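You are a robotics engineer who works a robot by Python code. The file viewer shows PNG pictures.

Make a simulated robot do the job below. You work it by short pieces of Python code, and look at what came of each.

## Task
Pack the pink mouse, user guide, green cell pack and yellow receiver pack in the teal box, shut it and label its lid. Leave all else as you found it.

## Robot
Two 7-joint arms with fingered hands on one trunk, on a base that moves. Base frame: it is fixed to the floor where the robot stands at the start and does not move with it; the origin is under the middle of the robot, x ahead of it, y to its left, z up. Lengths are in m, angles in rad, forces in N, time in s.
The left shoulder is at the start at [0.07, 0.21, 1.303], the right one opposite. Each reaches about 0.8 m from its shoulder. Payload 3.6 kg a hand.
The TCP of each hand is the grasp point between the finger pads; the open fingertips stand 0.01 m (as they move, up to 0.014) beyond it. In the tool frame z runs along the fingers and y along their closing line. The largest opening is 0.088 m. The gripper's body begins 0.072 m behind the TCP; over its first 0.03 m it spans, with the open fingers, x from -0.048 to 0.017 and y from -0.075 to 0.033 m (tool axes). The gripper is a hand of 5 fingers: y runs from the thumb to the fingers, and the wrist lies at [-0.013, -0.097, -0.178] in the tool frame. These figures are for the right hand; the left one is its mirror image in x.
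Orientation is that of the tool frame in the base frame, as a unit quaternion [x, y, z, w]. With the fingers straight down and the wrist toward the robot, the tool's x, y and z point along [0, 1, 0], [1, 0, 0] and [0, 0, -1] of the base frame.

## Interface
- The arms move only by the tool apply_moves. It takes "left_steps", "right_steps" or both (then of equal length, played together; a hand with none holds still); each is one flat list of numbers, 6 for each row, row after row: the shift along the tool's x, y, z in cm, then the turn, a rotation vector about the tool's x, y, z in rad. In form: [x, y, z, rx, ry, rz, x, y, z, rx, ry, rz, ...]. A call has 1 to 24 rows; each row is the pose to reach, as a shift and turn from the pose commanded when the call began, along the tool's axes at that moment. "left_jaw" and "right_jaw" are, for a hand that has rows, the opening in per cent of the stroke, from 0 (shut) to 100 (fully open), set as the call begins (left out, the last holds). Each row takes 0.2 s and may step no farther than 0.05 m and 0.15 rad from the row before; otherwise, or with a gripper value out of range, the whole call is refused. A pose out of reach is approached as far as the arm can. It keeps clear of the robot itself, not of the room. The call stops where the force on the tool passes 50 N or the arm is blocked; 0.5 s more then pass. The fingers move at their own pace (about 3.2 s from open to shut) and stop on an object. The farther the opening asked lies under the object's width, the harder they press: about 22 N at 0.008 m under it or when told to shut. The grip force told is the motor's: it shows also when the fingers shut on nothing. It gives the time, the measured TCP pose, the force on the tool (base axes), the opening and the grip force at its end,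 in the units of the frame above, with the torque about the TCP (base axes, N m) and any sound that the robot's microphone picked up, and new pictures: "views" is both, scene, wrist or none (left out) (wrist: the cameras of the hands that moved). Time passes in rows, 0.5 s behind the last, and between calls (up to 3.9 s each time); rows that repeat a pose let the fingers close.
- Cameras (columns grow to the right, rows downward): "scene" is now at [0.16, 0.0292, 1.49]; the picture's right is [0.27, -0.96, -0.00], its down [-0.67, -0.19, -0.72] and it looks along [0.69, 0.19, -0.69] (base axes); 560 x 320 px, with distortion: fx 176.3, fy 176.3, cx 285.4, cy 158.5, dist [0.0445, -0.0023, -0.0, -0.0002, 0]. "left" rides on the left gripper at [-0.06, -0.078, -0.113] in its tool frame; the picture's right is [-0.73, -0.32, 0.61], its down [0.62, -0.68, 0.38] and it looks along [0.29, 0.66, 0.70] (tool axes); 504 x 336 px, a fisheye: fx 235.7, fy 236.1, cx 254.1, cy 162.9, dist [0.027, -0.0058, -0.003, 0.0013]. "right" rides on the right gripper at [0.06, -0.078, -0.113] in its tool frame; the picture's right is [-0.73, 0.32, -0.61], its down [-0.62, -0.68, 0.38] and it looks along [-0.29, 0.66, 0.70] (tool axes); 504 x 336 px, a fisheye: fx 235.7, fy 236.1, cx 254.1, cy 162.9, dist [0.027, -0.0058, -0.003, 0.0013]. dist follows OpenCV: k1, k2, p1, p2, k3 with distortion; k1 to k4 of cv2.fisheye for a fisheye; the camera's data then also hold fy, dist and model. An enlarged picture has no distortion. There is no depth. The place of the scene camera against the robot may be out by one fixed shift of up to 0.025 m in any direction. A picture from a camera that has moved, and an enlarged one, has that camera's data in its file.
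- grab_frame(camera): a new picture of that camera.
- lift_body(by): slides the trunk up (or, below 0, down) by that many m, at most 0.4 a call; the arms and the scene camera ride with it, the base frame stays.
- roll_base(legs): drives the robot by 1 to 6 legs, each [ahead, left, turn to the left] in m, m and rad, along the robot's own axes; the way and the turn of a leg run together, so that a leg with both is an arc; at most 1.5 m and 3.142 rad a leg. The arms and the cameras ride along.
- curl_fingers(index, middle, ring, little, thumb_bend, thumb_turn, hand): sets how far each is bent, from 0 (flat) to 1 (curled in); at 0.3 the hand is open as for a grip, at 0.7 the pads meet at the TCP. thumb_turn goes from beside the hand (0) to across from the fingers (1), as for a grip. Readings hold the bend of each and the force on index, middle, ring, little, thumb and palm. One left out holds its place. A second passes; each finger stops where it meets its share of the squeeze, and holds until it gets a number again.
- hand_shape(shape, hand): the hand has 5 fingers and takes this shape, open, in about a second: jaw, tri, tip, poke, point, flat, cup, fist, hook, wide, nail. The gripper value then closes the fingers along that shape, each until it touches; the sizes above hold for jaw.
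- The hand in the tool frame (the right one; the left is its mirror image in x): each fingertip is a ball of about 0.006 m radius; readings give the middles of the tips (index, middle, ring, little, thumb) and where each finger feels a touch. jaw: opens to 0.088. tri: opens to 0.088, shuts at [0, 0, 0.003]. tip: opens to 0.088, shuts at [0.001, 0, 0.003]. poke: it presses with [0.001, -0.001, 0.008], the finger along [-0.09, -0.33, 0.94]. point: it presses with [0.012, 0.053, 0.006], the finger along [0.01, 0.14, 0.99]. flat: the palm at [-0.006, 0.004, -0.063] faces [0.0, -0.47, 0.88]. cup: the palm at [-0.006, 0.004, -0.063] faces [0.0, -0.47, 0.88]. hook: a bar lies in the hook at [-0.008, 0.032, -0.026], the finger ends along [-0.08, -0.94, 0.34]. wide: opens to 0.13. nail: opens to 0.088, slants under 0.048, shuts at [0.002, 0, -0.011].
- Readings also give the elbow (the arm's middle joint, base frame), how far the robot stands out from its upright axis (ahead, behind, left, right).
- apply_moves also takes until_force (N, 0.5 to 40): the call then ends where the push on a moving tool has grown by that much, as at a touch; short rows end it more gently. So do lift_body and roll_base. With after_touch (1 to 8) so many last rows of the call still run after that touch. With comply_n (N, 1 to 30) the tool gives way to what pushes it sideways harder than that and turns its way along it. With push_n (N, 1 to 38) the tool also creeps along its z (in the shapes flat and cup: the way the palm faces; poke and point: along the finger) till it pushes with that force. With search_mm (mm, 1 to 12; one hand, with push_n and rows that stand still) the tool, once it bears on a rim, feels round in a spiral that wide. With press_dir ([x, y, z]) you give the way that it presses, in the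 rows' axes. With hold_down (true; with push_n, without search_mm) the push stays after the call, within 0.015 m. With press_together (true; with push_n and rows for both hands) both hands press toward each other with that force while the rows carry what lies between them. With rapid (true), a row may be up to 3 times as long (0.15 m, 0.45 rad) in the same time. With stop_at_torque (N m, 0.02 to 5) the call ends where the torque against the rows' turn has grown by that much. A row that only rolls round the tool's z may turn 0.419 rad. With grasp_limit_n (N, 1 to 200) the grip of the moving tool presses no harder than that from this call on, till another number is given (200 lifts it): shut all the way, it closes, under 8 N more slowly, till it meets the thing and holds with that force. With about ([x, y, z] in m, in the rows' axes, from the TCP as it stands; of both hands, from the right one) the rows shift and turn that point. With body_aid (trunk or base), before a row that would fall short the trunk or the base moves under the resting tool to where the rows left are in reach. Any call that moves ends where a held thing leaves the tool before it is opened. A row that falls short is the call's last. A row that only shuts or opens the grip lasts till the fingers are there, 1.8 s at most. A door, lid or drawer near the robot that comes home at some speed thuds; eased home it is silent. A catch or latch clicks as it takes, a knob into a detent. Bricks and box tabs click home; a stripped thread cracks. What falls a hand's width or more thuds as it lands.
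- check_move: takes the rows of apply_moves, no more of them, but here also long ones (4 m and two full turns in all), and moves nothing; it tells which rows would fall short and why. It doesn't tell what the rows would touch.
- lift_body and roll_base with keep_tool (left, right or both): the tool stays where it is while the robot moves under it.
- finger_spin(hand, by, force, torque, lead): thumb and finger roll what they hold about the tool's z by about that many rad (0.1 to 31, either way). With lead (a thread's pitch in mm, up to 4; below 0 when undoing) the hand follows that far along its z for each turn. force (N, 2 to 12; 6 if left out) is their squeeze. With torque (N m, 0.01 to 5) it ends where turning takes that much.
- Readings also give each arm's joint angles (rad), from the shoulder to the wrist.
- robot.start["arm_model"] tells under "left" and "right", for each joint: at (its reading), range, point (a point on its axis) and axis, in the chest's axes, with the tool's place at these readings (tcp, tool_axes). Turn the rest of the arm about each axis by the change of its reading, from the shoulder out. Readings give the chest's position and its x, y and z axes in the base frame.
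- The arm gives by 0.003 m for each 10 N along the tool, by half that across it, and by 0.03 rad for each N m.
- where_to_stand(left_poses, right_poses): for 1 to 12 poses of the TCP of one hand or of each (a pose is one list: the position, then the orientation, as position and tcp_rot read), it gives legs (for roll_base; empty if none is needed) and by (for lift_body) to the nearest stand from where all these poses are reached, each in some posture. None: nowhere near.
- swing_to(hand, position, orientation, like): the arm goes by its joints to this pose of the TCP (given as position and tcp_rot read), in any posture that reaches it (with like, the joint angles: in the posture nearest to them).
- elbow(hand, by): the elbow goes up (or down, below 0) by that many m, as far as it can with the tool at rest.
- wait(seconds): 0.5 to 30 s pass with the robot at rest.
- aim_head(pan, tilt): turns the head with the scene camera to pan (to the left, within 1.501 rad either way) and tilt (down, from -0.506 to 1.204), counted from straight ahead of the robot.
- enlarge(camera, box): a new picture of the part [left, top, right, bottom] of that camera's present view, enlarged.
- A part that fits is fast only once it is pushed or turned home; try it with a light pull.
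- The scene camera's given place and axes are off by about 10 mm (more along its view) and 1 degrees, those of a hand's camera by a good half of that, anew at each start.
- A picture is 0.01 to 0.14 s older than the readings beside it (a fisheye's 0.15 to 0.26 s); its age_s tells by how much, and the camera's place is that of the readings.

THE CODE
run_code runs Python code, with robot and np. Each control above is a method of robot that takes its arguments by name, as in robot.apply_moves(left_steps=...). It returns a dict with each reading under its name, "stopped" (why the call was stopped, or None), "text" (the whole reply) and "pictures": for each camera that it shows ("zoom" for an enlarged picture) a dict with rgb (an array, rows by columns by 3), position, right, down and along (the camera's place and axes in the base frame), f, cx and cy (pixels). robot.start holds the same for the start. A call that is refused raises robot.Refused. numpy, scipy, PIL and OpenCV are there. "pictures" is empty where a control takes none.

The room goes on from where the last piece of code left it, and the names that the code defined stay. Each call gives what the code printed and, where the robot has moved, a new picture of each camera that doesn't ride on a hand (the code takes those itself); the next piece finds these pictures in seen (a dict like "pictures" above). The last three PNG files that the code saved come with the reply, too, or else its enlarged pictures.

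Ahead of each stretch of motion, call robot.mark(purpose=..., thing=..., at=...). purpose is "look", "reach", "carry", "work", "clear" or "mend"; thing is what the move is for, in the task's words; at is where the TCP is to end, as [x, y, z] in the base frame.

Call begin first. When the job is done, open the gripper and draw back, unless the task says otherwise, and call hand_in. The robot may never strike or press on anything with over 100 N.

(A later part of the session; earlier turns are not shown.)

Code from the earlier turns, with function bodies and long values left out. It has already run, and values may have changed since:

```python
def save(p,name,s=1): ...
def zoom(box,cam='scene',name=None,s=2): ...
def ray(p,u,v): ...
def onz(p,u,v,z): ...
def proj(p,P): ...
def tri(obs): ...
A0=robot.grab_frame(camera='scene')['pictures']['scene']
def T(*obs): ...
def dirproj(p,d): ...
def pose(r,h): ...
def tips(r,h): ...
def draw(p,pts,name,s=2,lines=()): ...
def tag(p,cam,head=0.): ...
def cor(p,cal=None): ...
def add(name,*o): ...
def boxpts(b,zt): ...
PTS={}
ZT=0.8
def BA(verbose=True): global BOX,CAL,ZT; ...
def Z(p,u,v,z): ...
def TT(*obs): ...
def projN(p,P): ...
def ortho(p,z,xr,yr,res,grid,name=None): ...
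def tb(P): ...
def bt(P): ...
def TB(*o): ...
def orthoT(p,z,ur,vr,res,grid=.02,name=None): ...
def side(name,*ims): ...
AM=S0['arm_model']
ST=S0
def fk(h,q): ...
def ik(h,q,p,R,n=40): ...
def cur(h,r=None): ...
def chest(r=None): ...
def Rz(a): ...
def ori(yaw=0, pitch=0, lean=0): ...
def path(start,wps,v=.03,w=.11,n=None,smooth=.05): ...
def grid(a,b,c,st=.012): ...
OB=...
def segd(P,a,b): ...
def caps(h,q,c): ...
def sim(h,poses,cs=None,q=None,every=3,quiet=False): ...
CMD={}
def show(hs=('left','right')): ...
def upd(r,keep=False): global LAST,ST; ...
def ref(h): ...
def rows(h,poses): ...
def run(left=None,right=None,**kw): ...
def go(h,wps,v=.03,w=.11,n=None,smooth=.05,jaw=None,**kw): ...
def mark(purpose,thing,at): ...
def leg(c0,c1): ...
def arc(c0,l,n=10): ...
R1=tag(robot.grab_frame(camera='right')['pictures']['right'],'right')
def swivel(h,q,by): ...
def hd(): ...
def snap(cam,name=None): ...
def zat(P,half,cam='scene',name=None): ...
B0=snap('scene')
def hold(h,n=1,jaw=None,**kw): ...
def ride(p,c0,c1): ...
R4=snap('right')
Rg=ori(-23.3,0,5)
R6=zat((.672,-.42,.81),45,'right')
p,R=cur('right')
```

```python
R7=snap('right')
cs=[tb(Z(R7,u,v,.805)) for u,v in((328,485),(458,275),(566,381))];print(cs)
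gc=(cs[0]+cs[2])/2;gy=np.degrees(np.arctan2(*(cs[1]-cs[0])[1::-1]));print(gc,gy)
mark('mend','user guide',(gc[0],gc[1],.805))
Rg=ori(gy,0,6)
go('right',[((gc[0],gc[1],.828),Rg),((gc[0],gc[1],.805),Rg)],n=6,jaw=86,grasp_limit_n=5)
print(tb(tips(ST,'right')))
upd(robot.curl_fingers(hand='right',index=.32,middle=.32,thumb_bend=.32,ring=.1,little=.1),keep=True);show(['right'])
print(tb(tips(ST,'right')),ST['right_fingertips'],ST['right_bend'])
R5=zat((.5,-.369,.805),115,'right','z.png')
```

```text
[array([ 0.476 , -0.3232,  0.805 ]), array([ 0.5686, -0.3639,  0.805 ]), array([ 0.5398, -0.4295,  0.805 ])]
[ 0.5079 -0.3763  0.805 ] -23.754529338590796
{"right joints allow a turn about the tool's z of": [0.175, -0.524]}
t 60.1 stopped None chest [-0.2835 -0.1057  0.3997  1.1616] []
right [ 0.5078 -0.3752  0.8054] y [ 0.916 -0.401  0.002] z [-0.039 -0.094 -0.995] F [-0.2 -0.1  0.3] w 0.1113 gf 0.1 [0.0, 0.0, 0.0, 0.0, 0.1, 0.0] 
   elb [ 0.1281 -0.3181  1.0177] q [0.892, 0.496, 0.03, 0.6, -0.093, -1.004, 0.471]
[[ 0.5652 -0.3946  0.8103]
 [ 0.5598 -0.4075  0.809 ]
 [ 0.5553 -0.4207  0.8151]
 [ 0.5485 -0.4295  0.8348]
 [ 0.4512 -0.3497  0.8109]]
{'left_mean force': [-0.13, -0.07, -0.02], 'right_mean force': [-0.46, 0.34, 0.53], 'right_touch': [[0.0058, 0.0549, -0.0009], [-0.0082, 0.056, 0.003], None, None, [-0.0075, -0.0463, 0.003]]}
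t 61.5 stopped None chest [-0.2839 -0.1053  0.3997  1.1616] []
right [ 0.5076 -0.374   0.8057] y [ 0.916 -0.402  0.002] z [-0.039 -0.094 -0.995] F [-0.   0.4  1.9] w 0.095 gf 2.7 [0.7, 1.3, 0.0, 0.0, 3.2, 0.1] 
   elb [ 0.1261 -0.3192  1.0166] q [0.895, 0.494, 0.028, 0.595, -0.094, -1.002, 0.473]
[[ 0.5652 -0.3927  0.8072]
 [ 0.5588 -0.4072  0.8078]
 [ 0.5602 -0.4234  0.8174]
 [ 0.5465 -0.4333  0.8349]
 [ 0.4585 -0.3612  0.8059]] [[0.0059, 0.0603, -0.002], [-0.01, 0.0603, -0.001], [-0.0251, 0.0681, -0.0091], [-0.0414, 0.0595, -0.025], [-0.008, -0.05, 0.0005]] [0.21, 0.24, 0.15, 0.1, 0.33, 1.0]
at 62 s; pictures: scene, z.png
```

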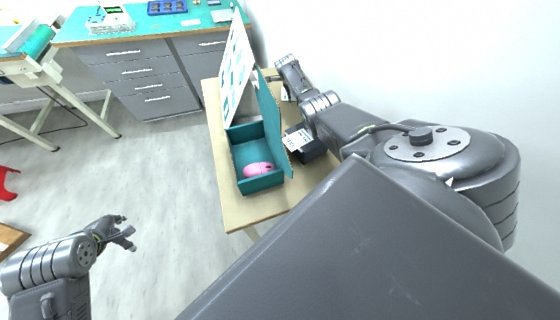

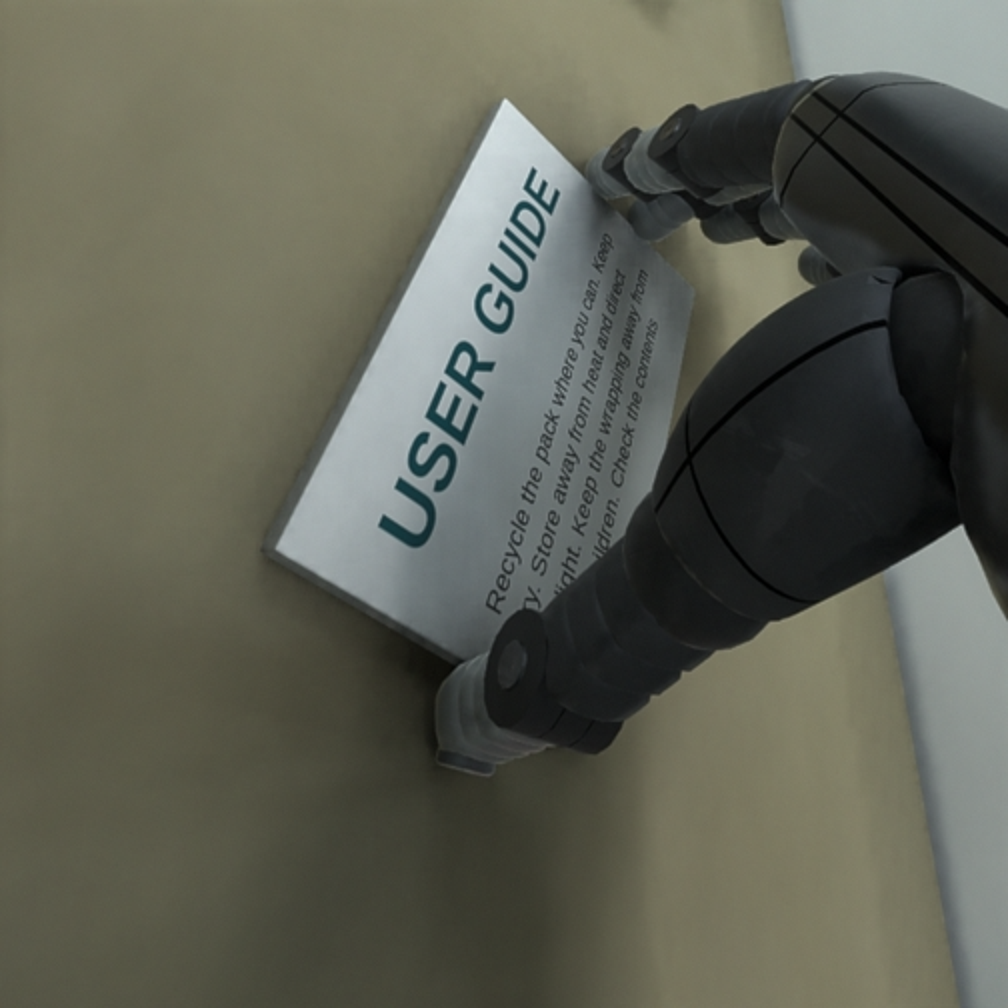

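```python
p,R=ref('right')
G=(p+[0,0,-.0018],ori(gy,-1.2,4))
run(right=[G,G])
print(tb(tips(ST,'right')),ST['right_fingertips'],ST['right_bend'])
R5=zat((.5,-.369,.805),115,'right','z.png')
```

```text
{'right_touch': [[0.0043, 0.0541, -0.0001], [-0.007, 0.0602, 0.0042], None, None, [-0.0057, -0.0447, 0.0016]], "right joints allow a turn about the tool's z of": [0.175, -0.524]}
t 62.6 stopped None chest [-0.2843 -0.1054  0.3997  1.1624] []
right [ 0.5084 -0.3744  0.8051] y [ 0.915 -0.403 -0.006] z [-0.034 -0.062 -0.997] F [-2.   1.1  5.5] w 0.0937 gf 4.8 [2.7, 3.9, 0.0, 0.0, 3.2, 0.1] 
   elb [ 0.1267 -0.3202  1.0187] q [0.911, 0.499, 0.044, 0.565, -0.068, -0.984, 0.456]
[[ 0.5637 -0.3927  0.8062]
 [ 0.5578 -0.4076  0.8052]
 [ 0.5642 -0.4269  0.8171]
 [ 0.547  -0.4346  0.8326]
 [ 0.4608 -0.3596  0.8058]] [[0.0054, 0.058, -0.0019], [-0.0105, 0.0586, 0.0003], [-0.0263, 0.0722, -0.0106], [-0.0414, 0.0595, -0.025], [-0.0057, -0.0495, 0.0]] [0.22, 0.24, 0.11, 0.1, 0.05, 1.0]
at 63 s; pictures: scene, z.png
```

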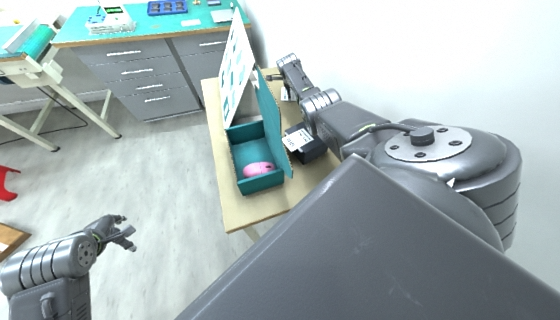

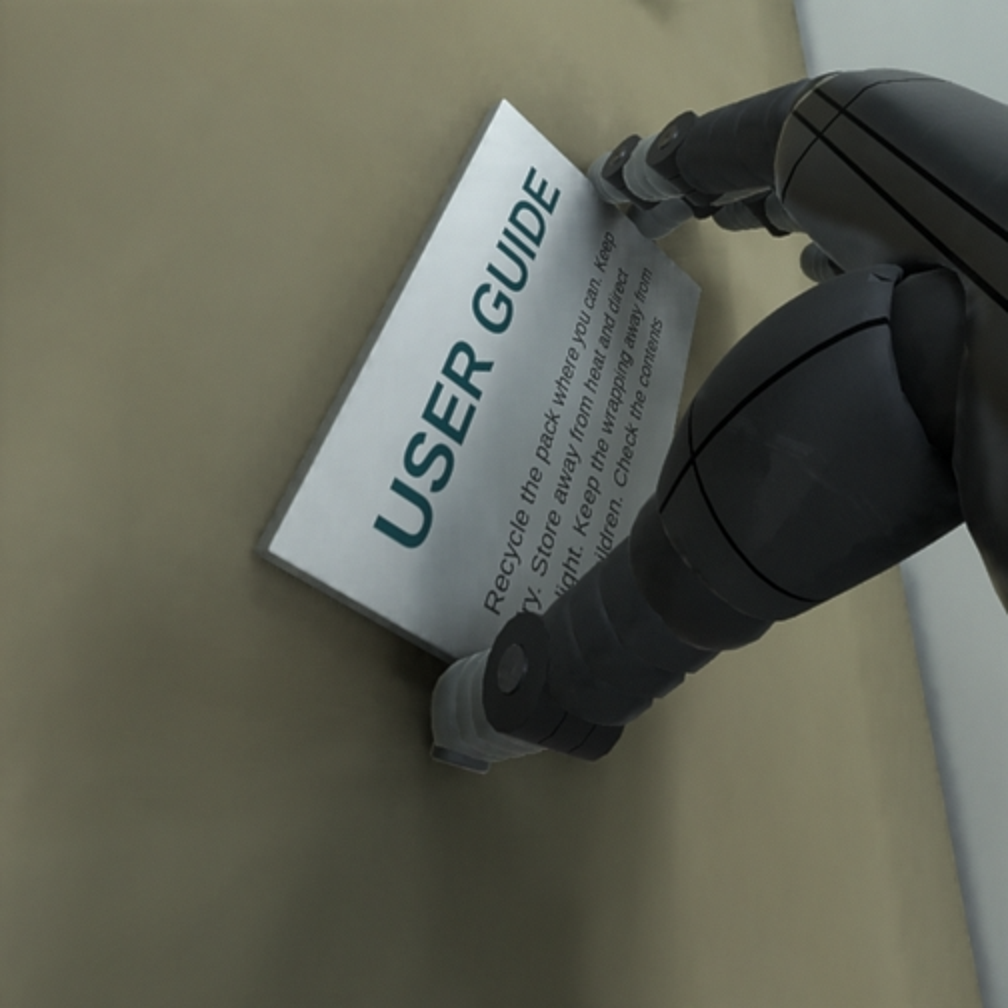

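```python
mark('carry','user guide',(.217,-.12,.81))
p,R=ref('right')
run(right=[(p+[0,0,dz],R) for dz in(.002,.004,.008,.014,.021,.026)])
print(ST['right_fingertips'],ST['right_bend'])
R5=zat((.5,-.369,.83),115,'right','z.png')
```

```text
{"right joints allow a turn about the tool's z of": [0.349, -0.698], 'stopped in row 6 (right hand)': 'the held thing left the tool; the commanded pose is now the measured one'}
t 64.0 stopped stopped in row 6 (right hand): the held thing left the tool; the commanded pose is now the measured one chest [-0.2832 -0.1052  0.3996  1.1644] []
right [ 0.5091 -0.3765  0.8251] y [ 0.915 -0.404 -0.022] z [-0.048 -0.054 -0.997] F [ 0.1 -0.4  0. ] w 0.0846 gf 0.0 [0.0, 0.0, 0.0, 0.0, 0.0, 0.1] 
   elb [ 0.1285 -0.3223  1.0215] q [0.908, 0.508, 0.054, 0.644, -0.054, -1.068, 0.435]
[[0.0041, 0.0545, -0.0002], [-0.0101, 0.0576, 0.0012], [-0.0263, 0.0722, -0.0106], [-0.0414, 0.0595, -0.025], [-0.0062, -0.0442, 0.0015]] [0.25, 0.25, 0.11, 0.1, 0.33, 1.0]
at 64 s; pictures: scene, z.png
```

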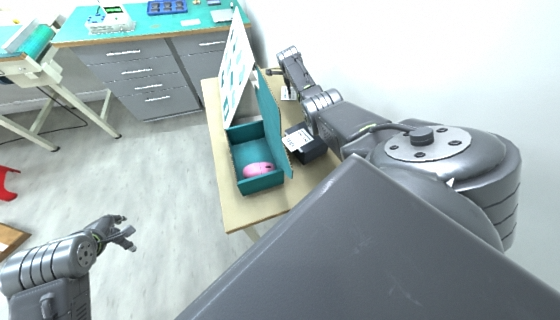

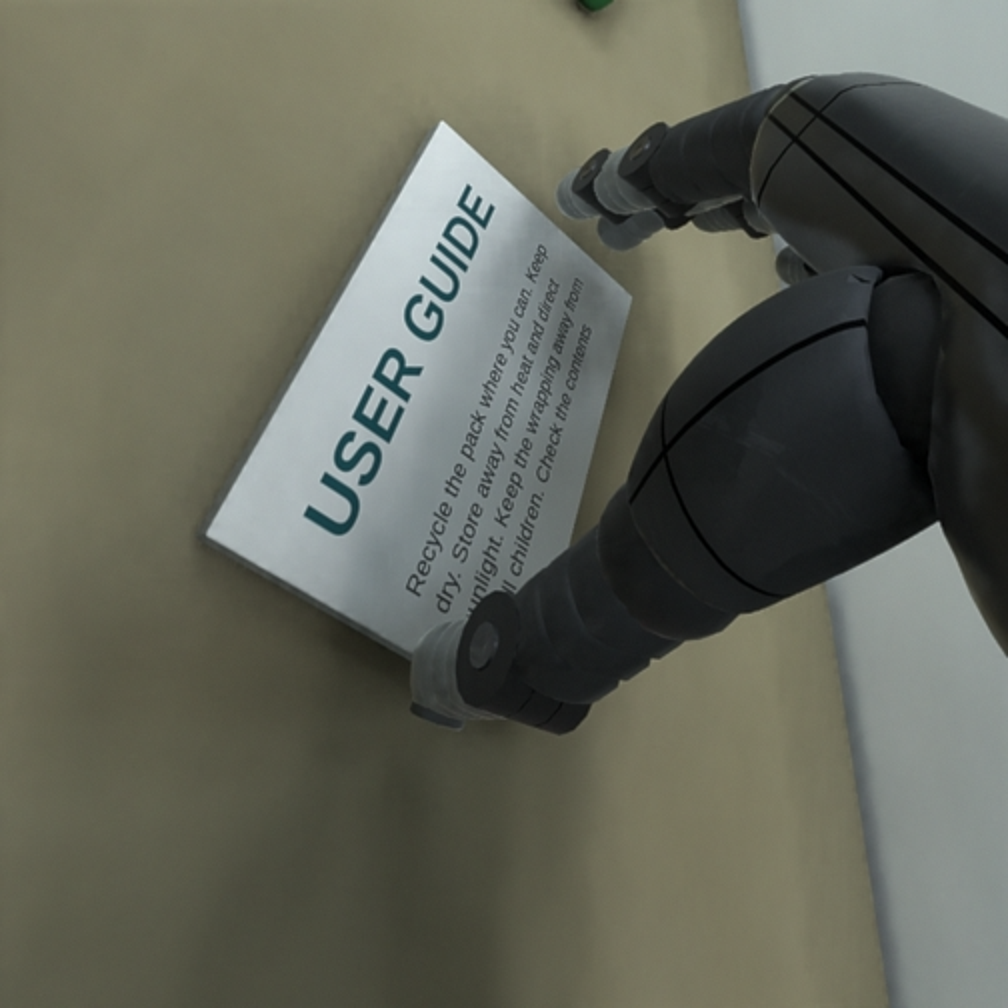

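```python
R7=snap('right')
cs=[tb(Z(R5,u,v,.8045)) for u,v in((207,535),(442,121),(632,297))];print(cs)
gc=(cs[0]+cs[2])/2;gy=np.degrees(np.arctan2(*(cs[1]-cs[0])[1::-1]));print(gc,gy)
def toc(p,c):
    M=Rz(c[2]);return M.T@(np.array(p[0])-[c[0],c[1],c[3]]),M.T@p[1]
def family(h,p,c,q0,step=.12,n=30):
    t,R=toc(p,c);q,e=ik(h,q0,t,R,150)
    if e>1e-3:return []
    out=[q];lo,hi=np.array(AM[h]['range']).T
    for sg in(1,-1):
        qq=q.copy();prev=None
        for _ in range(n):
            _,_,pts,axs=fk(h,qq);J=np.vstack([np.cross(axs,t-pts).T,axs.T]);nv=np.linalg.svd(J)[2][-1]
            nv=nv*sg if prev is None else nv*np.sign(nv@prev);prev=nv
            q2=qq+nv*step
            if (q2>hi).any() or (q2<lo).any():break
            qq,e=ik(h,q2,t,R);out.append(qq)
    return out
def clear(h,q,c,obs=('card',)):
    C,pts=caps(h,q,c)
    return min([segd(OB[k],a,b)-r for k in obs for a,b,r in C.values()]),min(min(a[1],b[1])-r-(.015 if n=='upper' else 0)+.527 for n,(a,b,r) in C.items())
cell=((.664,-.413,.815),ori(246,0,20))
qr0=np.array([.7,.1,-.6,1.1,0,-.8,.5]);ql0=np.array([.7,.2,0,1,0,-1,0])
for u in(1.15,1.2,1.24):
  for v in(-.08,-.14):
    for hdg in(180,195,210):
        c=np.array([u,v,np.radians(hdg),1.14]);o=[]
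        for h,p,q0 in(('right',cell,qr0),('left',((.525,-.384,.815),ori(156,0,0)),ql0),('left',((.775,-.37,.803),ori(180,90,0)),np.array([-.2,.1,0,1.4,0,1,0]))):
            F=family(h,p,c,q0)
            if F:
                b=max(F,key=lambda q:min(clear(h,q,c)));o.append((np.round(clear(h,b,c),3),np.round(b[[1,3,5]],2)))
            else:o.append(None)
        print(u,v,hdg,o)
```

```text
[array([ 0.4811, -0.3305,  0.8045]), array([ 0.577 , -0.3682,  0.8045]), array([ 0.5505, -0.4354,  0.8045])]
[ 0.5158 -0.3829  0.8045] -21.463207144540444
1.15 -0.08 180 [None, (array([0.109, 0.042]), array([ 0.32,  1.26, -1.35])), (array([0.178, 0.094]), array([-0.37,  1.58,  1.31]))]
1.15 -0.08 195 [(array([0.003, 0.072]), array([-0.38,  1.  , -1.13])), (array([0.047, 0.042]), array([-0.4 ,  0.87, -1.23])), (array([0.179, 0.094]), array([0.18, 1.49, 1.04]))]
1.15 -0.08 210 [(array([0.035, 0.072]), array([-0.37,  1.37, -1.25])), None, (array([0.178, 0.094]), array([0.13, 1.34, 1.02]))]
1.15 -0.14 180 [(array([-0.001,  0.072]), array([-0.4 ,  0.99, -1.04])), (array([0.109, 0.042]), array([ 0.17,  1.35, -1.39])), (array([0.178, 0.094]), array([-0.37,  1.62,  1.22]))]
1.15 -0.14 195 [(array([0.035, 0.072]), array([-0.36,  1.34, -1.24])), (array([0.099, 0.042]), array([-0.38,  0.97, -1.28])), (array([0.178, 0.091]), array([-0.35,  1.52,  1.21]))]
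1.15 -0.14 210 [(array([0.055, 0.072]), array([-0.37,  1.63, -1.31])), None, (array([0.178, 0.094]), array([-0.36,  1.38,  1.21]))]
1.2 -0.08 180 [None, (array([0.052, 0.042]), array([-0.01,  0.91, -0.8 ])), (array([0.179, 0.094]), array([0.17, 1.49, 1.05]))]
1.2 -0.08 195 [(array([0.011, 0.072]), array([-0.39,  0.72, -0.97])), None, (array([0.178, 0.094]), array([0.15, 1.36, 1.01]))]
1.2 -0.08 210 [(array([0.042, 0.072]), array([-0.38,  1.2 , -1.16])), None, (array([0.178, 0.094]), array([-0.37,  1.17,  1.26]))]
1.2 -0.14 180 [None, (array([0.064, 0.042]), array([-0.17,  1.02, -0.76])), (array([0.178, 0.094]), array([-0.39,  1.53,  1.2 ]))]
1.2 -0.14 195 [(array([0.042, 0.072]), array([-0.4 ,  1.14, -1.15])), None, (array([0.178, 0.091]), array([-0.4,  1.4,  1.2]))]
1.2 -0.14 210 [(array([0.061, 0.072]), array([-0.38,  1.48, -1.25])), None, (array([0.178, 0.094]), array([-0.39,  1.21,  1.19]))]
1.24 -0.08 180 [None, (array([0.104, 0.042]), array([ 0.25,  0.27, -0.97])), (array([0.178, 0.094]), array([-0.37,  1.4 ,  1.31]))]
1.24 -0.08 195 [None, None, (array([0.178, 0.094]), array([-0.39,  1.24,  1.3 ]))]
1.24 -0.08 210 [(array([0.046, 0.072]), array([-0.39,  1.03, -1.08])), None, (array([0.179, 0.094]), array([0.  , 0.98, 1.06]))]
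1.24 -0.14 180 [None, (array([0.089, 0.042]), array([-0.06,  0.59, -0.76])), (array([0.178, 0.094]), array([-0.36,  1.44,  1.17]))]
1.24 -0.14 195 [(array([0.043, 0.072]), array([-0.4 ,  0.93, -1.05])), None, (array([0.178, 0.091]), array([-0.39,  1.28,  1.19]))]
1.24 -0.14 210 [(array([0.063, 0.072]), array([-0.4 ,  1.33, -1.19])), None, (array([0.179, 0.094]), array([-0.09,  1.04,  1.03]))]
at 64 s; pictures: none, as the robot has not moved
```

```python
print('blue table',tb(onz(cor(B0),85,237,.8)),tb(onz(cor(B0),13,162,.8)),tb(onz(cor(B0),116,231,0)),'conveyor',tb(onz(cor(B0),300,85,.85)),tb(onz(cor(B0),290,138,0)),'cab top',tb(onz(cor(B0),311,83,.85)),tb(onz(cor(B0),462,119,.85)),'cab floor',tb(onz(cor(B0),308,139,0)),tb(onz(cor(B0),372,162,0)))
def fromc(p,c):
    M=Rz(c[2]);return M@np.array(p[0])+[c[0],c[1],c[3]],M@p[1]
c=chest();c1=c.copy();c1[3]=1.35
r1=ride(cur('right'),c,c1);l1=ride(cur('left'),c,c1)
TRV=((.45,-.30,-.195),ori(0,35,0))
cB=np.array([1.09,-.06,np.radians(172),1.35]);cB2=cB.copy();cB2[3]=1.12
LA=((.62,-.38,.915),ori(165,25,0))
TLV=toc(LA,cB2);print(TLV[0])
PR=path(r1,[((.42,-.37,1.13),ori(-5,22,0)),fromc(TRV,c1)],v=.035)
sim('right',PR,c1)
PL=path(l1,[fromc(TLV,c1)],n=len(PR))
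q=sim('left',PL,c1,every=20)
D0=((.525,-.386,.815),ori(158.5,0,0));D1=((.745,-.34,.815),ori(180,0,0))
q=sim('left',path(LA,[D0]),cB2,q)
q=sim('left',path(D0,[((.58,-.34,.815),ori(180,0,0)),D1]),cB2,q)
q=sim('left',path(D1,[((.80,-.34,.87),ori(180,40,0)),((.83,-.34,.81),ori(180,90,0)),((.775,-.34,.803),None)]),cB2,q)
```

```text
blue table [-0.3014  0.8103  0.8   ] [-0.3101  1.5305  0.8   ] [-0.3425  1.5553  0.    ] conveyor [1.1892 0.7436 0.85  ] [1.4546 0.9831 0.    ] cab top [1.2744 0.6827 0.85  ] [ 1.2506 -0.355   0.85  ] cab floor [1.5634 0.7702 0.    ] [ 1.5774 -0.0414  0.    ]
[ 0.4209  0.3823 -0.205 ]
0 [ 0.502 -0.376  1.02 ] err0.000 q [ 0.82  0.51  0.08  0.79 -0.02 -1.1   0.42] elb [ 0.12 -0.33  1.19] {}
3 [ 0.457 -0.373  1.081] err0.000 q [ 0.44  0.57  0.22  1.45  0.15 -1.21  0.33] elb [ 0.05 -0.38  1.13] {}
6 [ 0.406 -0.355  1.131] err0.000 q [ 0.18  0.59  0.35  1.85  0.3  -1.17  0.27] elb [-0.   -0.41  1.11] {'wall': (0.059, 'upper')}
9 [ 0.342 -0.295  1.141] err0.000 q [-0.01  0.52  0.38  2.15  0.37 -1.14  0.24] elb [-0.05 -0.41  1.09] {'wall': (0.056, 'upper')}
12 [ 0.277 -0.234  1.151] err0.000 q [-0.17  0.45  0.35  2.39  0.41 -1.07  0.2 ] elb [-0.1  -0.41  1.08] {'wall': (0.057, 'upper')}
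14 [ 0.248 -0.206  1.155] err0.000 q [-0.23  0.42  0.31  2.48  0.4  -1.03  0.18] elb [-0.12 -0.41  1.07] {'wall': (0.058, 'upper')}
0 [0.083 0.253 0.985] err0.000 q [ 0.1   0.36 -0.29  2.04  0.14 -1.4   0.41] elb [-0.29  0.23  1.06] {}
14 [-0.044  0.411  1.145] err0.000 q [-0.45  0.73  0.64  2.32  0.97 -0.98  0.02] elb [-0.45  0.29  1.14] {}
0 [ 0.612 -0.38   0.907] err0.000 q [-0.42  0.76  0.6   2.28  0.96 -0.99  0.02] elb [ 1.03 -0.49  0.92] {'wall': (-0.022, 'upper')}
3 [ 0.564 -0.384  0.856] err0.000 q [-0.15  0.96  0.24  1.99  1.   -1.03  0.03] elb [ 0.96 -0.51  0.95] {'wall': (-0.045, 'upper')}
6 [ 0.525 -0.386  0.815] err0.000 q [ 0.21  0.96 -0.11  1.69  1.04 -1.12 -0.07] elb [ 0.89 -0.5   0.95] {'wall': (-0.031, 'upper')}
0 [ 0.531 -0.381  0.815] err0.000 q [ 0.18  0.96 -0.1   1.74  0.99 -1.12  0.01] elb [ 0.9  -0.5   0.95] {'wall': (-0.032, 'upper')}
3 [ 0.57  -0.349  0.815] err0.000 q [ 0.04  0.92 -0.07  2.02  0.67 -1.25  0.49] elb [ 0.92 -0.5   0.93] {'card': (0.036, 'cam'), 'wall': (-0.028, 'upper')}
6 [ 0.636 -0.34   0.815] err0.000 q [-0.25  0.94  0.09  2.27  0.58 -1.29  0.66] elb [ 0.98 -0.51  0.94] {'card': (0.043, 'cam'), 'wall': (-0.041, 'upper')}
9 [ 0.711 -0.34   0.815] err0.000 q [-0.64  0.87  0.34  2.5   0.52 -1.26  0.67] elb [ 1.05 -0.51  0.95] {'wall': (-0.043, 'upper')}
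11 [ 0.745 -0.34   0.815] err0.021 q [-0.73  0.76  0.43  2.51  0.56 -1.22  0.55] elb [ 1.09 -0.49  0.94] {'wall': (-0.026, 'upper')}
0 [ 0.748 -0.34   0.818] err0.027 q [-0.74  0.68  0.45  2.51  0.55 -1.18  0.47] elb [ 1.1  -0.48  0.93] {'wall': (-0.011, 'upper')}
3 [ 0.77 -0.34  0.84] err0.051 q [-0.97  0.33  0.57  2.51  0.61 -0.65  0.09] elb [ 1.2  -0.4   0.94] {}
6 [ 0.792 -0.34   0.862] err0.042 q [-1.15  0.04  0.55  2.51  1.41 -0.23 -0.91] elb [ 1.26 -0.32  0.97] {}
9 [ 0.806 -0.34   0.857] err0.000 q [-1.1  -0.3   0.58  2.5   2.17 -0.46 -1.83] elb [ 1.26 -0.22  0.96] {}
12 [ 0.816 -0.34   0.837] err0.000 q [-0.96 -0.4   0.62  2.22  2.58 -0.84 -2.29] elb [ 1.23 -0.19  0.93] {}
15 [ 0.825 -0.34   0.818] err0.000 q [-0.8  -0.38  0.66  1.93  2.77 -1.2  -2.48] elb [ 1.2  -0.19  0.9 ] {}
18 [ 0.786 -0.34   0.805] err0.000 q [-0.63 -0.32  0.65  1.77  2.79 -1.27 -2.55] elb [ 1.16 -0.2   0.87] {}
19 [ 0.775 -0.34   0.803] err0.000 q [-0.6  -0.31  0.65  1.76  2.78 -1.25 -2.56] elb [ 1.15 -0.2   0.86] {}
at 64 s; pictures: none, as the robot has not moved
```

```python
for a,b in(((163,93),(311,83)),((297,86),(462,119))):
    X,e=tri([(cor(A0),*a),(cor(B0),*b)]);print('cab',tb(X),e)
f=snap('scene');X,e=tri([(cor(A0),297,86),(cor(f),240,48),(cor(R1),272,60)]);print(tb(X),e)
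cB=np.array([1.19,-.06,np.radians(176),1.35]);cB2=cB.copy();cB2[3]=1.11
LA=((.64,-.37,.90),ori(165,20,0))
TLV=toc(LA,cB2);print(TLV[0])
PL=path(l1,[fromc(TLV,c1)],n=len(PR))
q=sim('left',PL,c1,every=20)
D0=((.53,-.388,.815),ori(158.5,0,0));D1=((.755,-.345,.815),ori(180,0,0))
q=sim('left',path(LA,[D0]),cB2,q)
q=sim('left',path(D0,[((.59,-.34,.815),ori(180,0,0)),D1]),cB2,q)
q=sim('left',path(D1,[((.80,-.34,.86),ori(180,40,0)),((.83,-.34,.81),ori(180,90,0)),((.775,-.34,.803),None)]),cB2,q)
```

```text
cab [0.7007 0.4315 1.094 ] [0.009713668703143427, 0.009713668703143143]
cab [ 1.1296 -0.3193  0.8988] [0.005420736039325437, 0.005420736039325523]
[ 1.1837 -0.3368  0.7996] [0.06390508413993634, 0.0908087786163362, 0.06095265193837121]
[ 0.527   0.3476 -0.21  ]
0 [0.087 0.253 0.985] err0.000 q [ 0.11  0.35 -0.29  2.03  0.14 -1.4   0.41] elb [-0.29  0.23  1.06] {}
14 [0.067 0.42  1.14 ] err0.000 q [ 0.14  0.73  0.18  2.02  0.83 -1.16  0.01] elb [-0.33  0.33  1.13] {}
0 [ 0.631 -0.371  0.893] err0.000 q [ 0.18  0.73  0.14  1.96  0.84 -1.16 -0.01] elb [ 1.02 -0.47  0.89] {'wall': (-0.001, 'upper')}
3 [ 0.575 -0.381  0.85 ] err0.000 q [ 0.47  0.71 -0.1   1.58  0.88 -1.2  -0.17] elb [ 0.96 -0.45  0.91] {'wall': (0.013, 'upper')}
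6 [ 0.53  -0.388  0.815] err0.000 q [ 0.74  0.62 -0.25  1.15  0.87 -1.22 -0.37] elb [ 0.9  -0.42  0.94] {'wall': (0.042, 'fore')}
0 [ 0.537 -0.383  0.815] err0.000 q [ 0.7   0.62 -0.25  1.22  0.84 -1.23 -0.28] elb [ 0.91 -0.43  0.94] {'wall': (0.042, 'upper')}
3 [ 0.579 -0.349  0.815] err0.000 q [ 0.51  0.63 -0.24  1.59  0.58 -1.32  0.21] elb [ 0.95 -0.43  0.9 ] {'card': (0.035, 'cam'), 'wall': (0.038, 'upper')}
6 [ 0.646 -0.342  0.815] err0.000 q [ 0.29  0.69 -0.16  1.91  0.54 -1.41  0.4 ] elb [ 1.   -0.45  0.89] {'card': (0.052, 'cam'), 'wall': (0.016, 'upper')}
9 [ 0.721 -0.344  0.815] err0.000 q [-0.    0.81 -0.03  2.19  0.57 -1.41  0.52] elb [ 1.06 -0.48  0.9 ] {'wall': (-0.018, 'upper')}
11 [ 0.755 -0.345  0.815] err0.000 q [-0.16  0.83  0.06  2.31  0.57 -1.4   0.56] elb [ 1.1  -0.49  0.9 ] {'wall': (-0.026, 'upper')}
0 [ 0.758 -0.345  0.818] err0.000 q [-0.21  0.82  0.09  2.34  0.54 -1.36  0.56] elb [ 1.11 -0.49  0.9 ] {'wall': (-0.026, 'upper')}
3 [ 0.776 -0.343  0.836] err0.000 q [-0.5   0.7   0.25  2.49  0.31 -1.07  0.55] elb [ 1.18 -0.47  0.89] {'wall': (-0.007, 'upper')}
6 [ 0.794 -0.341  0.853] err0.011 q [-0.7   0.44  0.33  2.51  0.17 -0.63  0.41] elb [ 1.25 -0.42  0.88] {'wall': (0.051, 'upper')}
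9 [ 0.806 -0.34   0.849] err0.000 q [-0.81  0.22  0.31  2.44  0.06 -0.14  0.32] elb [ 1.3  -0.36  0.88] {}
12 [ 0.816 -0.34   0.833] err0.000 q [-0.79  0.1   0.28  2.2   0.01  0.38  0.27] elb [ 1.3  -0.32  0.88] {}
15 [ 0.825 -0.34   0.817] err0.000 q [-0.68  0.04  0.27  1.92  0.    0.85  0.23] elb [ 1.28 -0.3   0.85] {}
18 [ 0.786 -0.34   0.805] err0.000 q [-0.49  0.06  0.25  1.71  0.    0.98  0.21] elb [ 1.23 -0.3   0.83] {}
19 [ 0.775 -0.34   0.803] err0.000 q [-0.46  0.06  0.25  1.69 -0.    0.98  0.21] elb [ 1.22 -0.3   0.82] {}
at 64 s; pictures: none, as the robot has not moved
```

```python
cB=np.array([1.18,-.06,np.radians(177),1.38]);cB2=cB.copy();cB2[3]=1.17
c1[3]=1.38;r1=ride(cur('right'),c,c1);l1=ride(cur('left'),c,c1)
TRV=((.46,-.29,-.225),ori(0,33,0))
PR=path(r1,[((.42,-.37,1.135),ori(-5,22,0)),fromc(TRV,c1)],v=.035)
sim('right',PR,c1,every=5)
LA=((.63,-.375,.92),ori(165,15,0))
TLV=toc(LA,cB2);print(TLV[0])
PL=path(l1,[fromc(TLV,c1)],n=len(PR))
q=sim('left',PL,c1,every=20)
q=swivel('left',q,-.04)
q=sim('left',path(LA,[D0]),cB2,q)
q=sim('left',path(D0,[((.59,-.34,.815),ori(180,0,0)),D1]),cB2,q)
q=sim('left',path(D1,[((.80,-.34,.86),ori(180,40,0)),((.83,-.34,.81),ori(180,90,0)),((.775,-.34,.803),None)]),cB2,q)
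```

```text
0 [ 0.502 -0.376  1.048] err0.000 q [ 0.82  0.51  0.08  0.79 -0.02 -1.1   0.42] elb [ 0.12 -0.33  1.22] {}
5 [ 0.424 -0.367  1.128] err0.000 q [ 0.22  0.58  0.31  1.71  0.24 -1.1   0.29] elb [ 0.   -0.4   1.14] {}
10 [ 0.323 -0.267  1.147] err0.000 q [-0.09  0.48  0.32  2.19  0.34 -1.06  0.25] elb [-0.08 -0.41  1.11] {'wall': (0.058, 'upper')}
14 [ 0.253 -0.193  1.155] err0.000 q [-0.23  0.42  0.22  2.42  0.32 -0.99  0.2 ] elb [-0.12 -0.41  1.1 ] {}
[ 0.5328  0.3434 -0.25  ]
0 [0.087 0.253 1.014] err0.000 q [ 0.11  0.35 -0.29  2.02  0.14 -1.4   0.41] elb [-0.28  0.23  1.09] {}
14 [0.074 0.418 1.13 ] err0.000 q [ 0.16  0.71  0.1   1.93  0.81 -1.16 -0.02] elb [-0.32  0.33  1.16] {}
0 [ 0.622 -0.376  0.912] err0.000 q [ 0.24  0.44  0.25  1.88  0.69 -1.35 -0.26] elb [ 1.   -0.4   0.91] {'wall': (0.052, 'fore')}
3 [ 0.571 -0.383  0.858] err0.000 q [ 0.43  0.45  0.11  1.5   0.68 -1.28 -0.4 ] elb [ 0.95 -0.4   0.93] {'wall': (0.046, 'fore')}
6 [ 0.53  -0.388  0.815] err0.000 q [ 0.65  0.42 -0.    1.07  0.67 -1.2  -0.56] elb [ 0.9  -0.38  0.97] {'wall': (0.042, 'fore')}
0 [ 0.537 -0.383  0.815] err0.000 q [ 0.61  0.42  0.    1.15  0.63 -1.21 -0.48] elb [ 0.91 -0.38  0.96] {'wall': (0.051, 'fore')}
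3 [ 0.579 -0.349  0.815] err0.000 q [ 0.4   0.35  0.02  1.52  0.36 -1.29 -0.05] elb [ 0.96 -0.36  0.92] {'card': (0.035, 'cam')}
6 [ 0.646 -0.342  0.815] err0.000 q [ 0.17  0.34  0.07  1.84  0.31 -1.38  0.07] elb [ 1.02 -0.37  0.89] {'card': (0.052, 'cam')}
9 [ 0.721 -0.344  0.815] err0.000 q [-0.07  0.35  0.15  2.11  0.33 -1.41  0.1 ] elb [ 1.09 -0.38  0.88] {}
11 [ 0.755 -0.345  0.815] err0.000 q [-0.19  0.35  0.2   2.22  0.35 -1.4   0.11] elb [ 1.12 -0.38  0.88] {}
0 [ 0.758 -0.345  0.818] err0.000 q [-0.23  0.34  0.21  2.24  0.34 -1.35  0.1 ] elb [ 1.13 -0.38  0.88] {}
3 [ 0.776 -0.343  0.836] err0.000 q [-0.47  0.25  0.28  2.37  0.33 -0.98  0.04] elb [ 1.2  -0.36  0.89] {}
6 [ 0.794 -0.341  0.853] err0.000 q [-0.68  0.17  0.3   2.39  0.37 -0.51 -0.05] elb [ 1.27 -0.34  0.92] {}
9 [ 0.806 -0.34   0.849] err0.000 q [-0.8   0.2   0.23  2.25  0.42  0.06 -0.11] elb [ 1.29 -0.35  0.94] {}
12 [ 0.816 -0.34   0.833] err0.000 q [-0.77  0.26  0.12  1.98  0.37  0.59 -0.08] elb [ 1.28 -0.36  0.94] {}
15 [ 0.825 -0.34   0.817] err0.000 q [-0.63  0.25  0.04  1.66  0.3   1.07 -0.03] elb [ 1.25 -0.35  0.91] {}
18 [ 0.786 -0.34   0.805] err0.000 q [-0.43  0.25  0.    1.43  0.27  1.21 -0.01] elb [ 1.2  -0.35  0.89] {}
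19 [ 0.775 -0.34   0.803] err0.000 q [-0.4   0.25 -0.    1.4   0.27  1.2  -0.  ] elb [ 1.19 -0.35  0.88] {}
at 64 s; pictures: none, as the robot has not moved
```

```python
def outline(c):
    pts=[]
    for cx,cy,a0 in((.12,.12,0),(-.16,.12,90),(-.16,-.12,180),(.12,-.12,270)):
        for a in np.radians(np.linspace(a0,a0+90,6)):pts.append((cx+.11*np.cos(a),cy+.11*np.sin(a)))
    pts=np.array(pts);pts=np.vstack([pts+(np.roll(pts,-1,0)-pts)*t for t in np.linspace(0,.9,10)])
    return pts@Rz(c[2])[:2,:2].T+c[:2]
RECT={'table':(0,.757,-.52,0),'blue':(-2,-.28,.78,2),'cab':(1.54,2.5,-.6,.85),'conv':(1.35,2.5,.85,4),'wall':(-3,3,-1,-.513),'carton':(.3,.75,1.3,1.7)}
def drivecheck(stands,c=None):
    c=chest() if c is None else c;legs=[]
    for s in stands:
        s=np.array([s[0],s[1],c[2]+(np.radians(s[2])-c[2]+np.pi)%(2*np.pi)-np.pi,c[3]]);l=leg(c,s);legs.append(l)
        P=np.vstack([outline(x) for x in arc(c,l,20)])
        print(np.round(l,3),{k:round(float(np.hypot(np.maximum(0,np.maximum(a-P[:,0],P[:,0]-b)),np.maximum(0,np.maximum(cc-P[:,1],P[:,1]-d))).min()),3) for k,(a,b,cc,d) in RECT.items()})
        c=s
    return legs
mark('mend','user guide',fromc(TRV,c1)[0])
upd(robot.lift_body(by=.22));c1=chest()
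PR=path(cur('right'),[((.42,-.37,1.135),ori(-5,22,0)),fromc(TRV,c1)],v=.035)
PL=path(cur('left'),[fromc(TLV,c1)],n=len(PR))
run(left=PL,right=PR,left_jaw=50,right_jaw=50)
ROUTE=[(-.33,.2,40),(.1,.53,80),(.85,.53,130),(1.16,.30,177)]
drivecheck(ROUTE);print(ST['stands out'])
```

```text
{"left joints allow a turn about the tool's z of": [2.443, -0.698], "right joints allow a turn about the tool's z of": [0.698, -4.363]}
t 71.6 stopped None chest [-0.2857 -0.1037  0.3996  1.3831] []
left [0.0714 0.4165 1.1339] y [0.948 0.187 0.256] z [ 0.251  0.046 -0.967] F [ 1.1  0.  -0.5] w 0.044 gf 0.1 [0.0, 0.0, 0.0, 0.1, 0.1, 0.0] 
   elb [-0.3432  0.3509  1.1864] q [0.136, 0.852, 0.016, 1.95, 0.855, -1.054, 0.094]
right [ 0.2507 -0.1921  1.1579] y [0.771 0.325 0.547] z [ 0.505  0.211 -0.837] F [-0.1  0.   0.1] w 0.0668 gf 0.1 [0.1, 0.1, 0.0, 0.0, 0.0, 0.0] 
   elb [-0.1236 -0.4055  1.1055] q [-0.23, 0.417, 0.22, 2.424, 0.318, -0.986, 0.209]
[0.121 0.283 0.299] {'table': 0.018, 'blue': 0.301, 'cab': 1.558, 'conv': 1.541, 'wall': 0.141, 'carton': 1.006}
[ 0.511 -0.212  0.698] {'table': 0.033, 'blue': 0.191, 'cab': 1.192, 'conv': 1.023, 'wall': 0.416, 'carton': 0.563}
[-0.2   -0.748  0.873] {'table': 0.149, 'blue': 0.229, 'cab': 0.385, 'conv': 0.359, 'wall': 0.662, 'carton': 0.503}
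[-0.391  0.069  0.82 ] {'table': 0.186, 'blue': 0.895, 'cab': 0.104, 'conv': 0.329, 'wall': 0.574, 'carton': 0.519}
[0.583, 0.267, 0.516, 0.406]
at 72 s; pictures: scene
```

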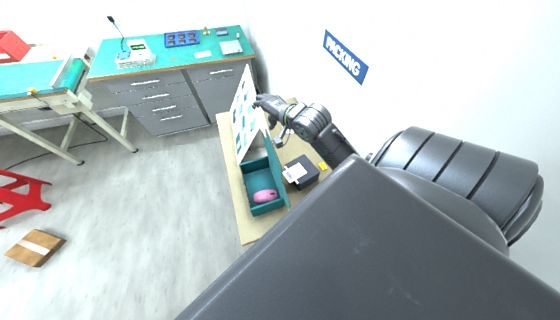

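```python
mark('reach','user guide',(.53,-.388,.815))
upd(robot.elbow(hand='left',by=-.075));show(['left'])
ROUTE=[(-.36,.30,40),(.1,.55,80),(.85,.53,130),(1.15,.30,177)]
legs=drivecheck(ROUTE)
upd(robot.roll_base(legs=legs));show();print(ST['stands out'])
if not ST['stopped']:
    mark('look','user guide',(.53,-.388,.815))
    upd(robot.aim_head(pan=.65,tilt=.8))
```

```text
t 72.8 stopped None chest [-0.2843 -0.1062  0.3997  1.3822] []
left [0.0709 0.4173 1.1332] y [0.947 0.182 0.263] z [ 0.259  0.049 -0.965] F [ 0.3 -0.1 -0.3] w 0.044 gf 0.0 [0.0, 0.0, 0.1, 0.0, 0.0, 0.0] 
   elb [-0.2689  0.2624  1.1154] q [0.23, 0.379, 0.319, 1.951, 0.667, -1.398, -0.293]
[0.148 0.387 0.298] {'table': 0.018, 'blue': 0.201, 'cab': 1.558, 'conv': 1.531, 'wall': 0.144, 'carton': 0.943}
[ 0.456 -0.279  0.698] {'table': 0.094, 'blue': 0.155, 'cab': 1.192, 'conv': 1.019, 'wall': 0.512, 'carton': 0.543}
[-0.22  -0.743  0.873] {'table': 0.157, 'blue': 0.222, 'cab': 0.385, 'conv': 0.359, 'wall': 0.67, 'carton': 0.503}
[-0.382  0.074  0.82 ] {'table': 0.182, 'blue': 0.894, 'cab': 0.114, 'conv': 0.33, 'wall': 0.574, 'carton': 0.519}
{'cut short': 'leg 3'}
t 84.2 stopped None chest [ 1.1435  0.2974 -3.16    1.3819] []
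left [ 0.6059 -0.0356  1.1323] y [-0.941  0.217  0.261] z [-0.254  0.059 -0.965] F [ 0.4  0.1 -0.2] w 0.044 gf 0.0 [0.0, 0.0, 0.0, 0.0, 0.0, 0.0] 
   elb [ 0.9825 -0.0352  1.1108] q [0.23, 0.379, 0.318, 1.953, 0.663, -1.4, -0.291]
right [0.6881 0.594  1.1572] y [-0.837  0.015  0.548] z [-0.548  0.012 -0.837] F [-0.1  0.4 -0.5] w 0.0668 gf 0.0 [0.0, 0.0, 0.0, 0.0, 0.1, 0.0] 
   elb [1.1201 0.6373 1.1046] q [-0.227, 0.417, 0.22, 2.424, 0.318, -0.988, 0.209]
[0.584, 0.267, 0.429, 0.407]
at 86 s; pictures: scene
```

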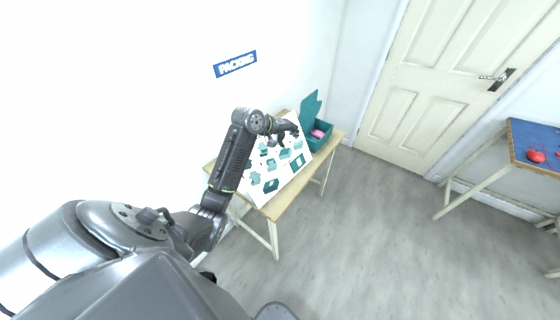

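```python
E0=snap('scene')
print('door wall',tb(onz(cor(E0),340,143,0)),tb(onz(cor(E0),425,178,0)))
E1=zat((.45,-.15,.85),65)
pts=[bt(p) for p in((0,0,ZT),(.755,0,ZT),(.755,-.513,ZT),(.3356,-.2065,1.064),(.75,-.245,1.064))]+[PTS[k] for k in('b_nft','b_fft','b_nfb','t_card')]
draw(cor(E1),pts,'s.png')
E2=zat((.5,-.08,.84),30,name='cd.png')
```

```text
door wall [-0.7842 -0.2086  0.    ] [-0.798  0.748  0.   ]
at 86 s; pictures: s.png, cd.png
```

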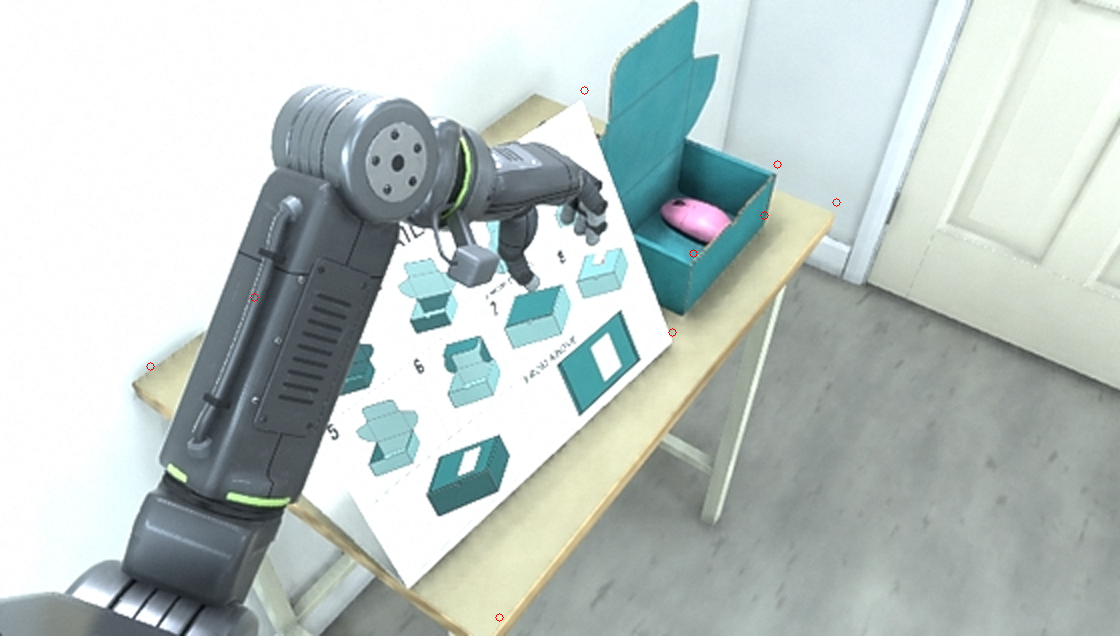

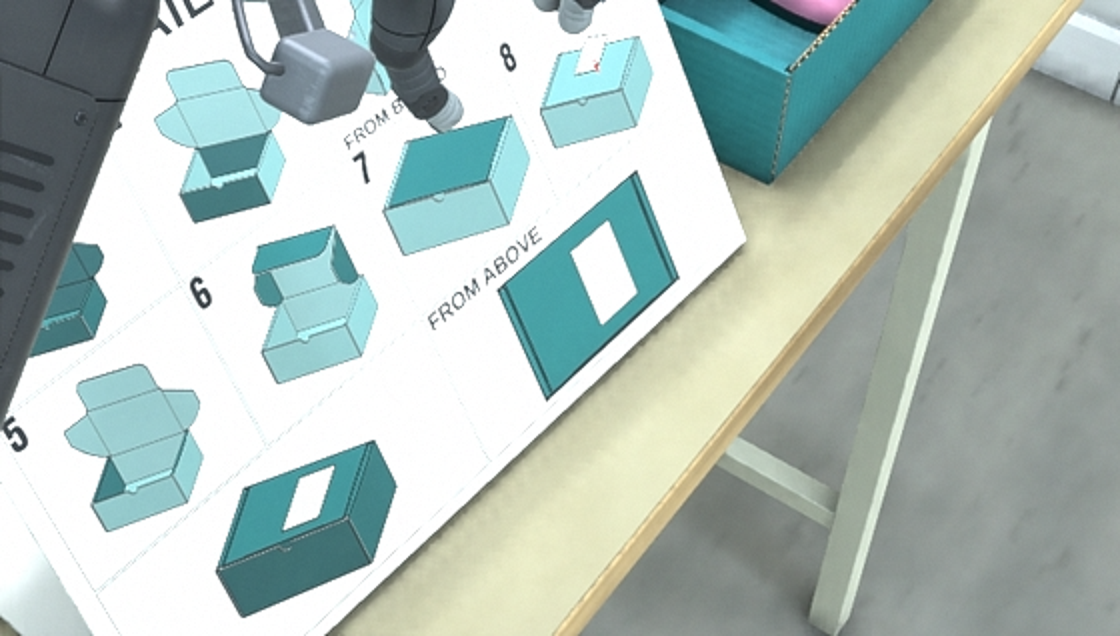

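```python
mark('reach','user guide',(.53,-.388,.815))
legs=drivecheck([(1.18,-.05,177)])
r=upd(robot.roll_base(legs=legs));show();
LL0=snap('left','l.png')
E3=zat((.55,-.35,.85),50,name='s.png')
```

```text
[-0.045  0.344 -0.034] {'table': 0.174, 'blue': 1.256, 'cab': 0.084, 'conv': 0.347, 'wall': 0.225, 'carton': 0.832}
t 89.0 stopped None chest [ 1.1765 -0.0509 -3.2038  1.3832] []
left [ 0.6257 -0.3595  1.1332] y [-0.93   0.257  0.263] z [-0.253  0.07  -0.965] F [-0.3 -0.5 -0.5] w 0.044 gf 0.0 [0.0, 0.0, 0.1, 0.0, 0.0, 0.0] 
   elb [ 0.9974 -0.3682  1.1136] q [0.229, 0.379, 0.318, 1.957, 0.663, -1.401, -0.291]
right [0.7339 0.2669 1.1597] y [-0.835  0.052  0.548] z [-0.547  0.035 -0.836] F [-0.2 -0.4  0.1] w 0.0668 gf 0.1 [0.0, 0.1, 0.0, 0.0, 0.0, 0.0] 
   elb [1.1647 0.2911 1.1048] q [-0.23, 0.417, 0.22, 2.426, 0.318, -0.988, 0.209]
at 89 s; pictures: scene, l.png, s.png
```

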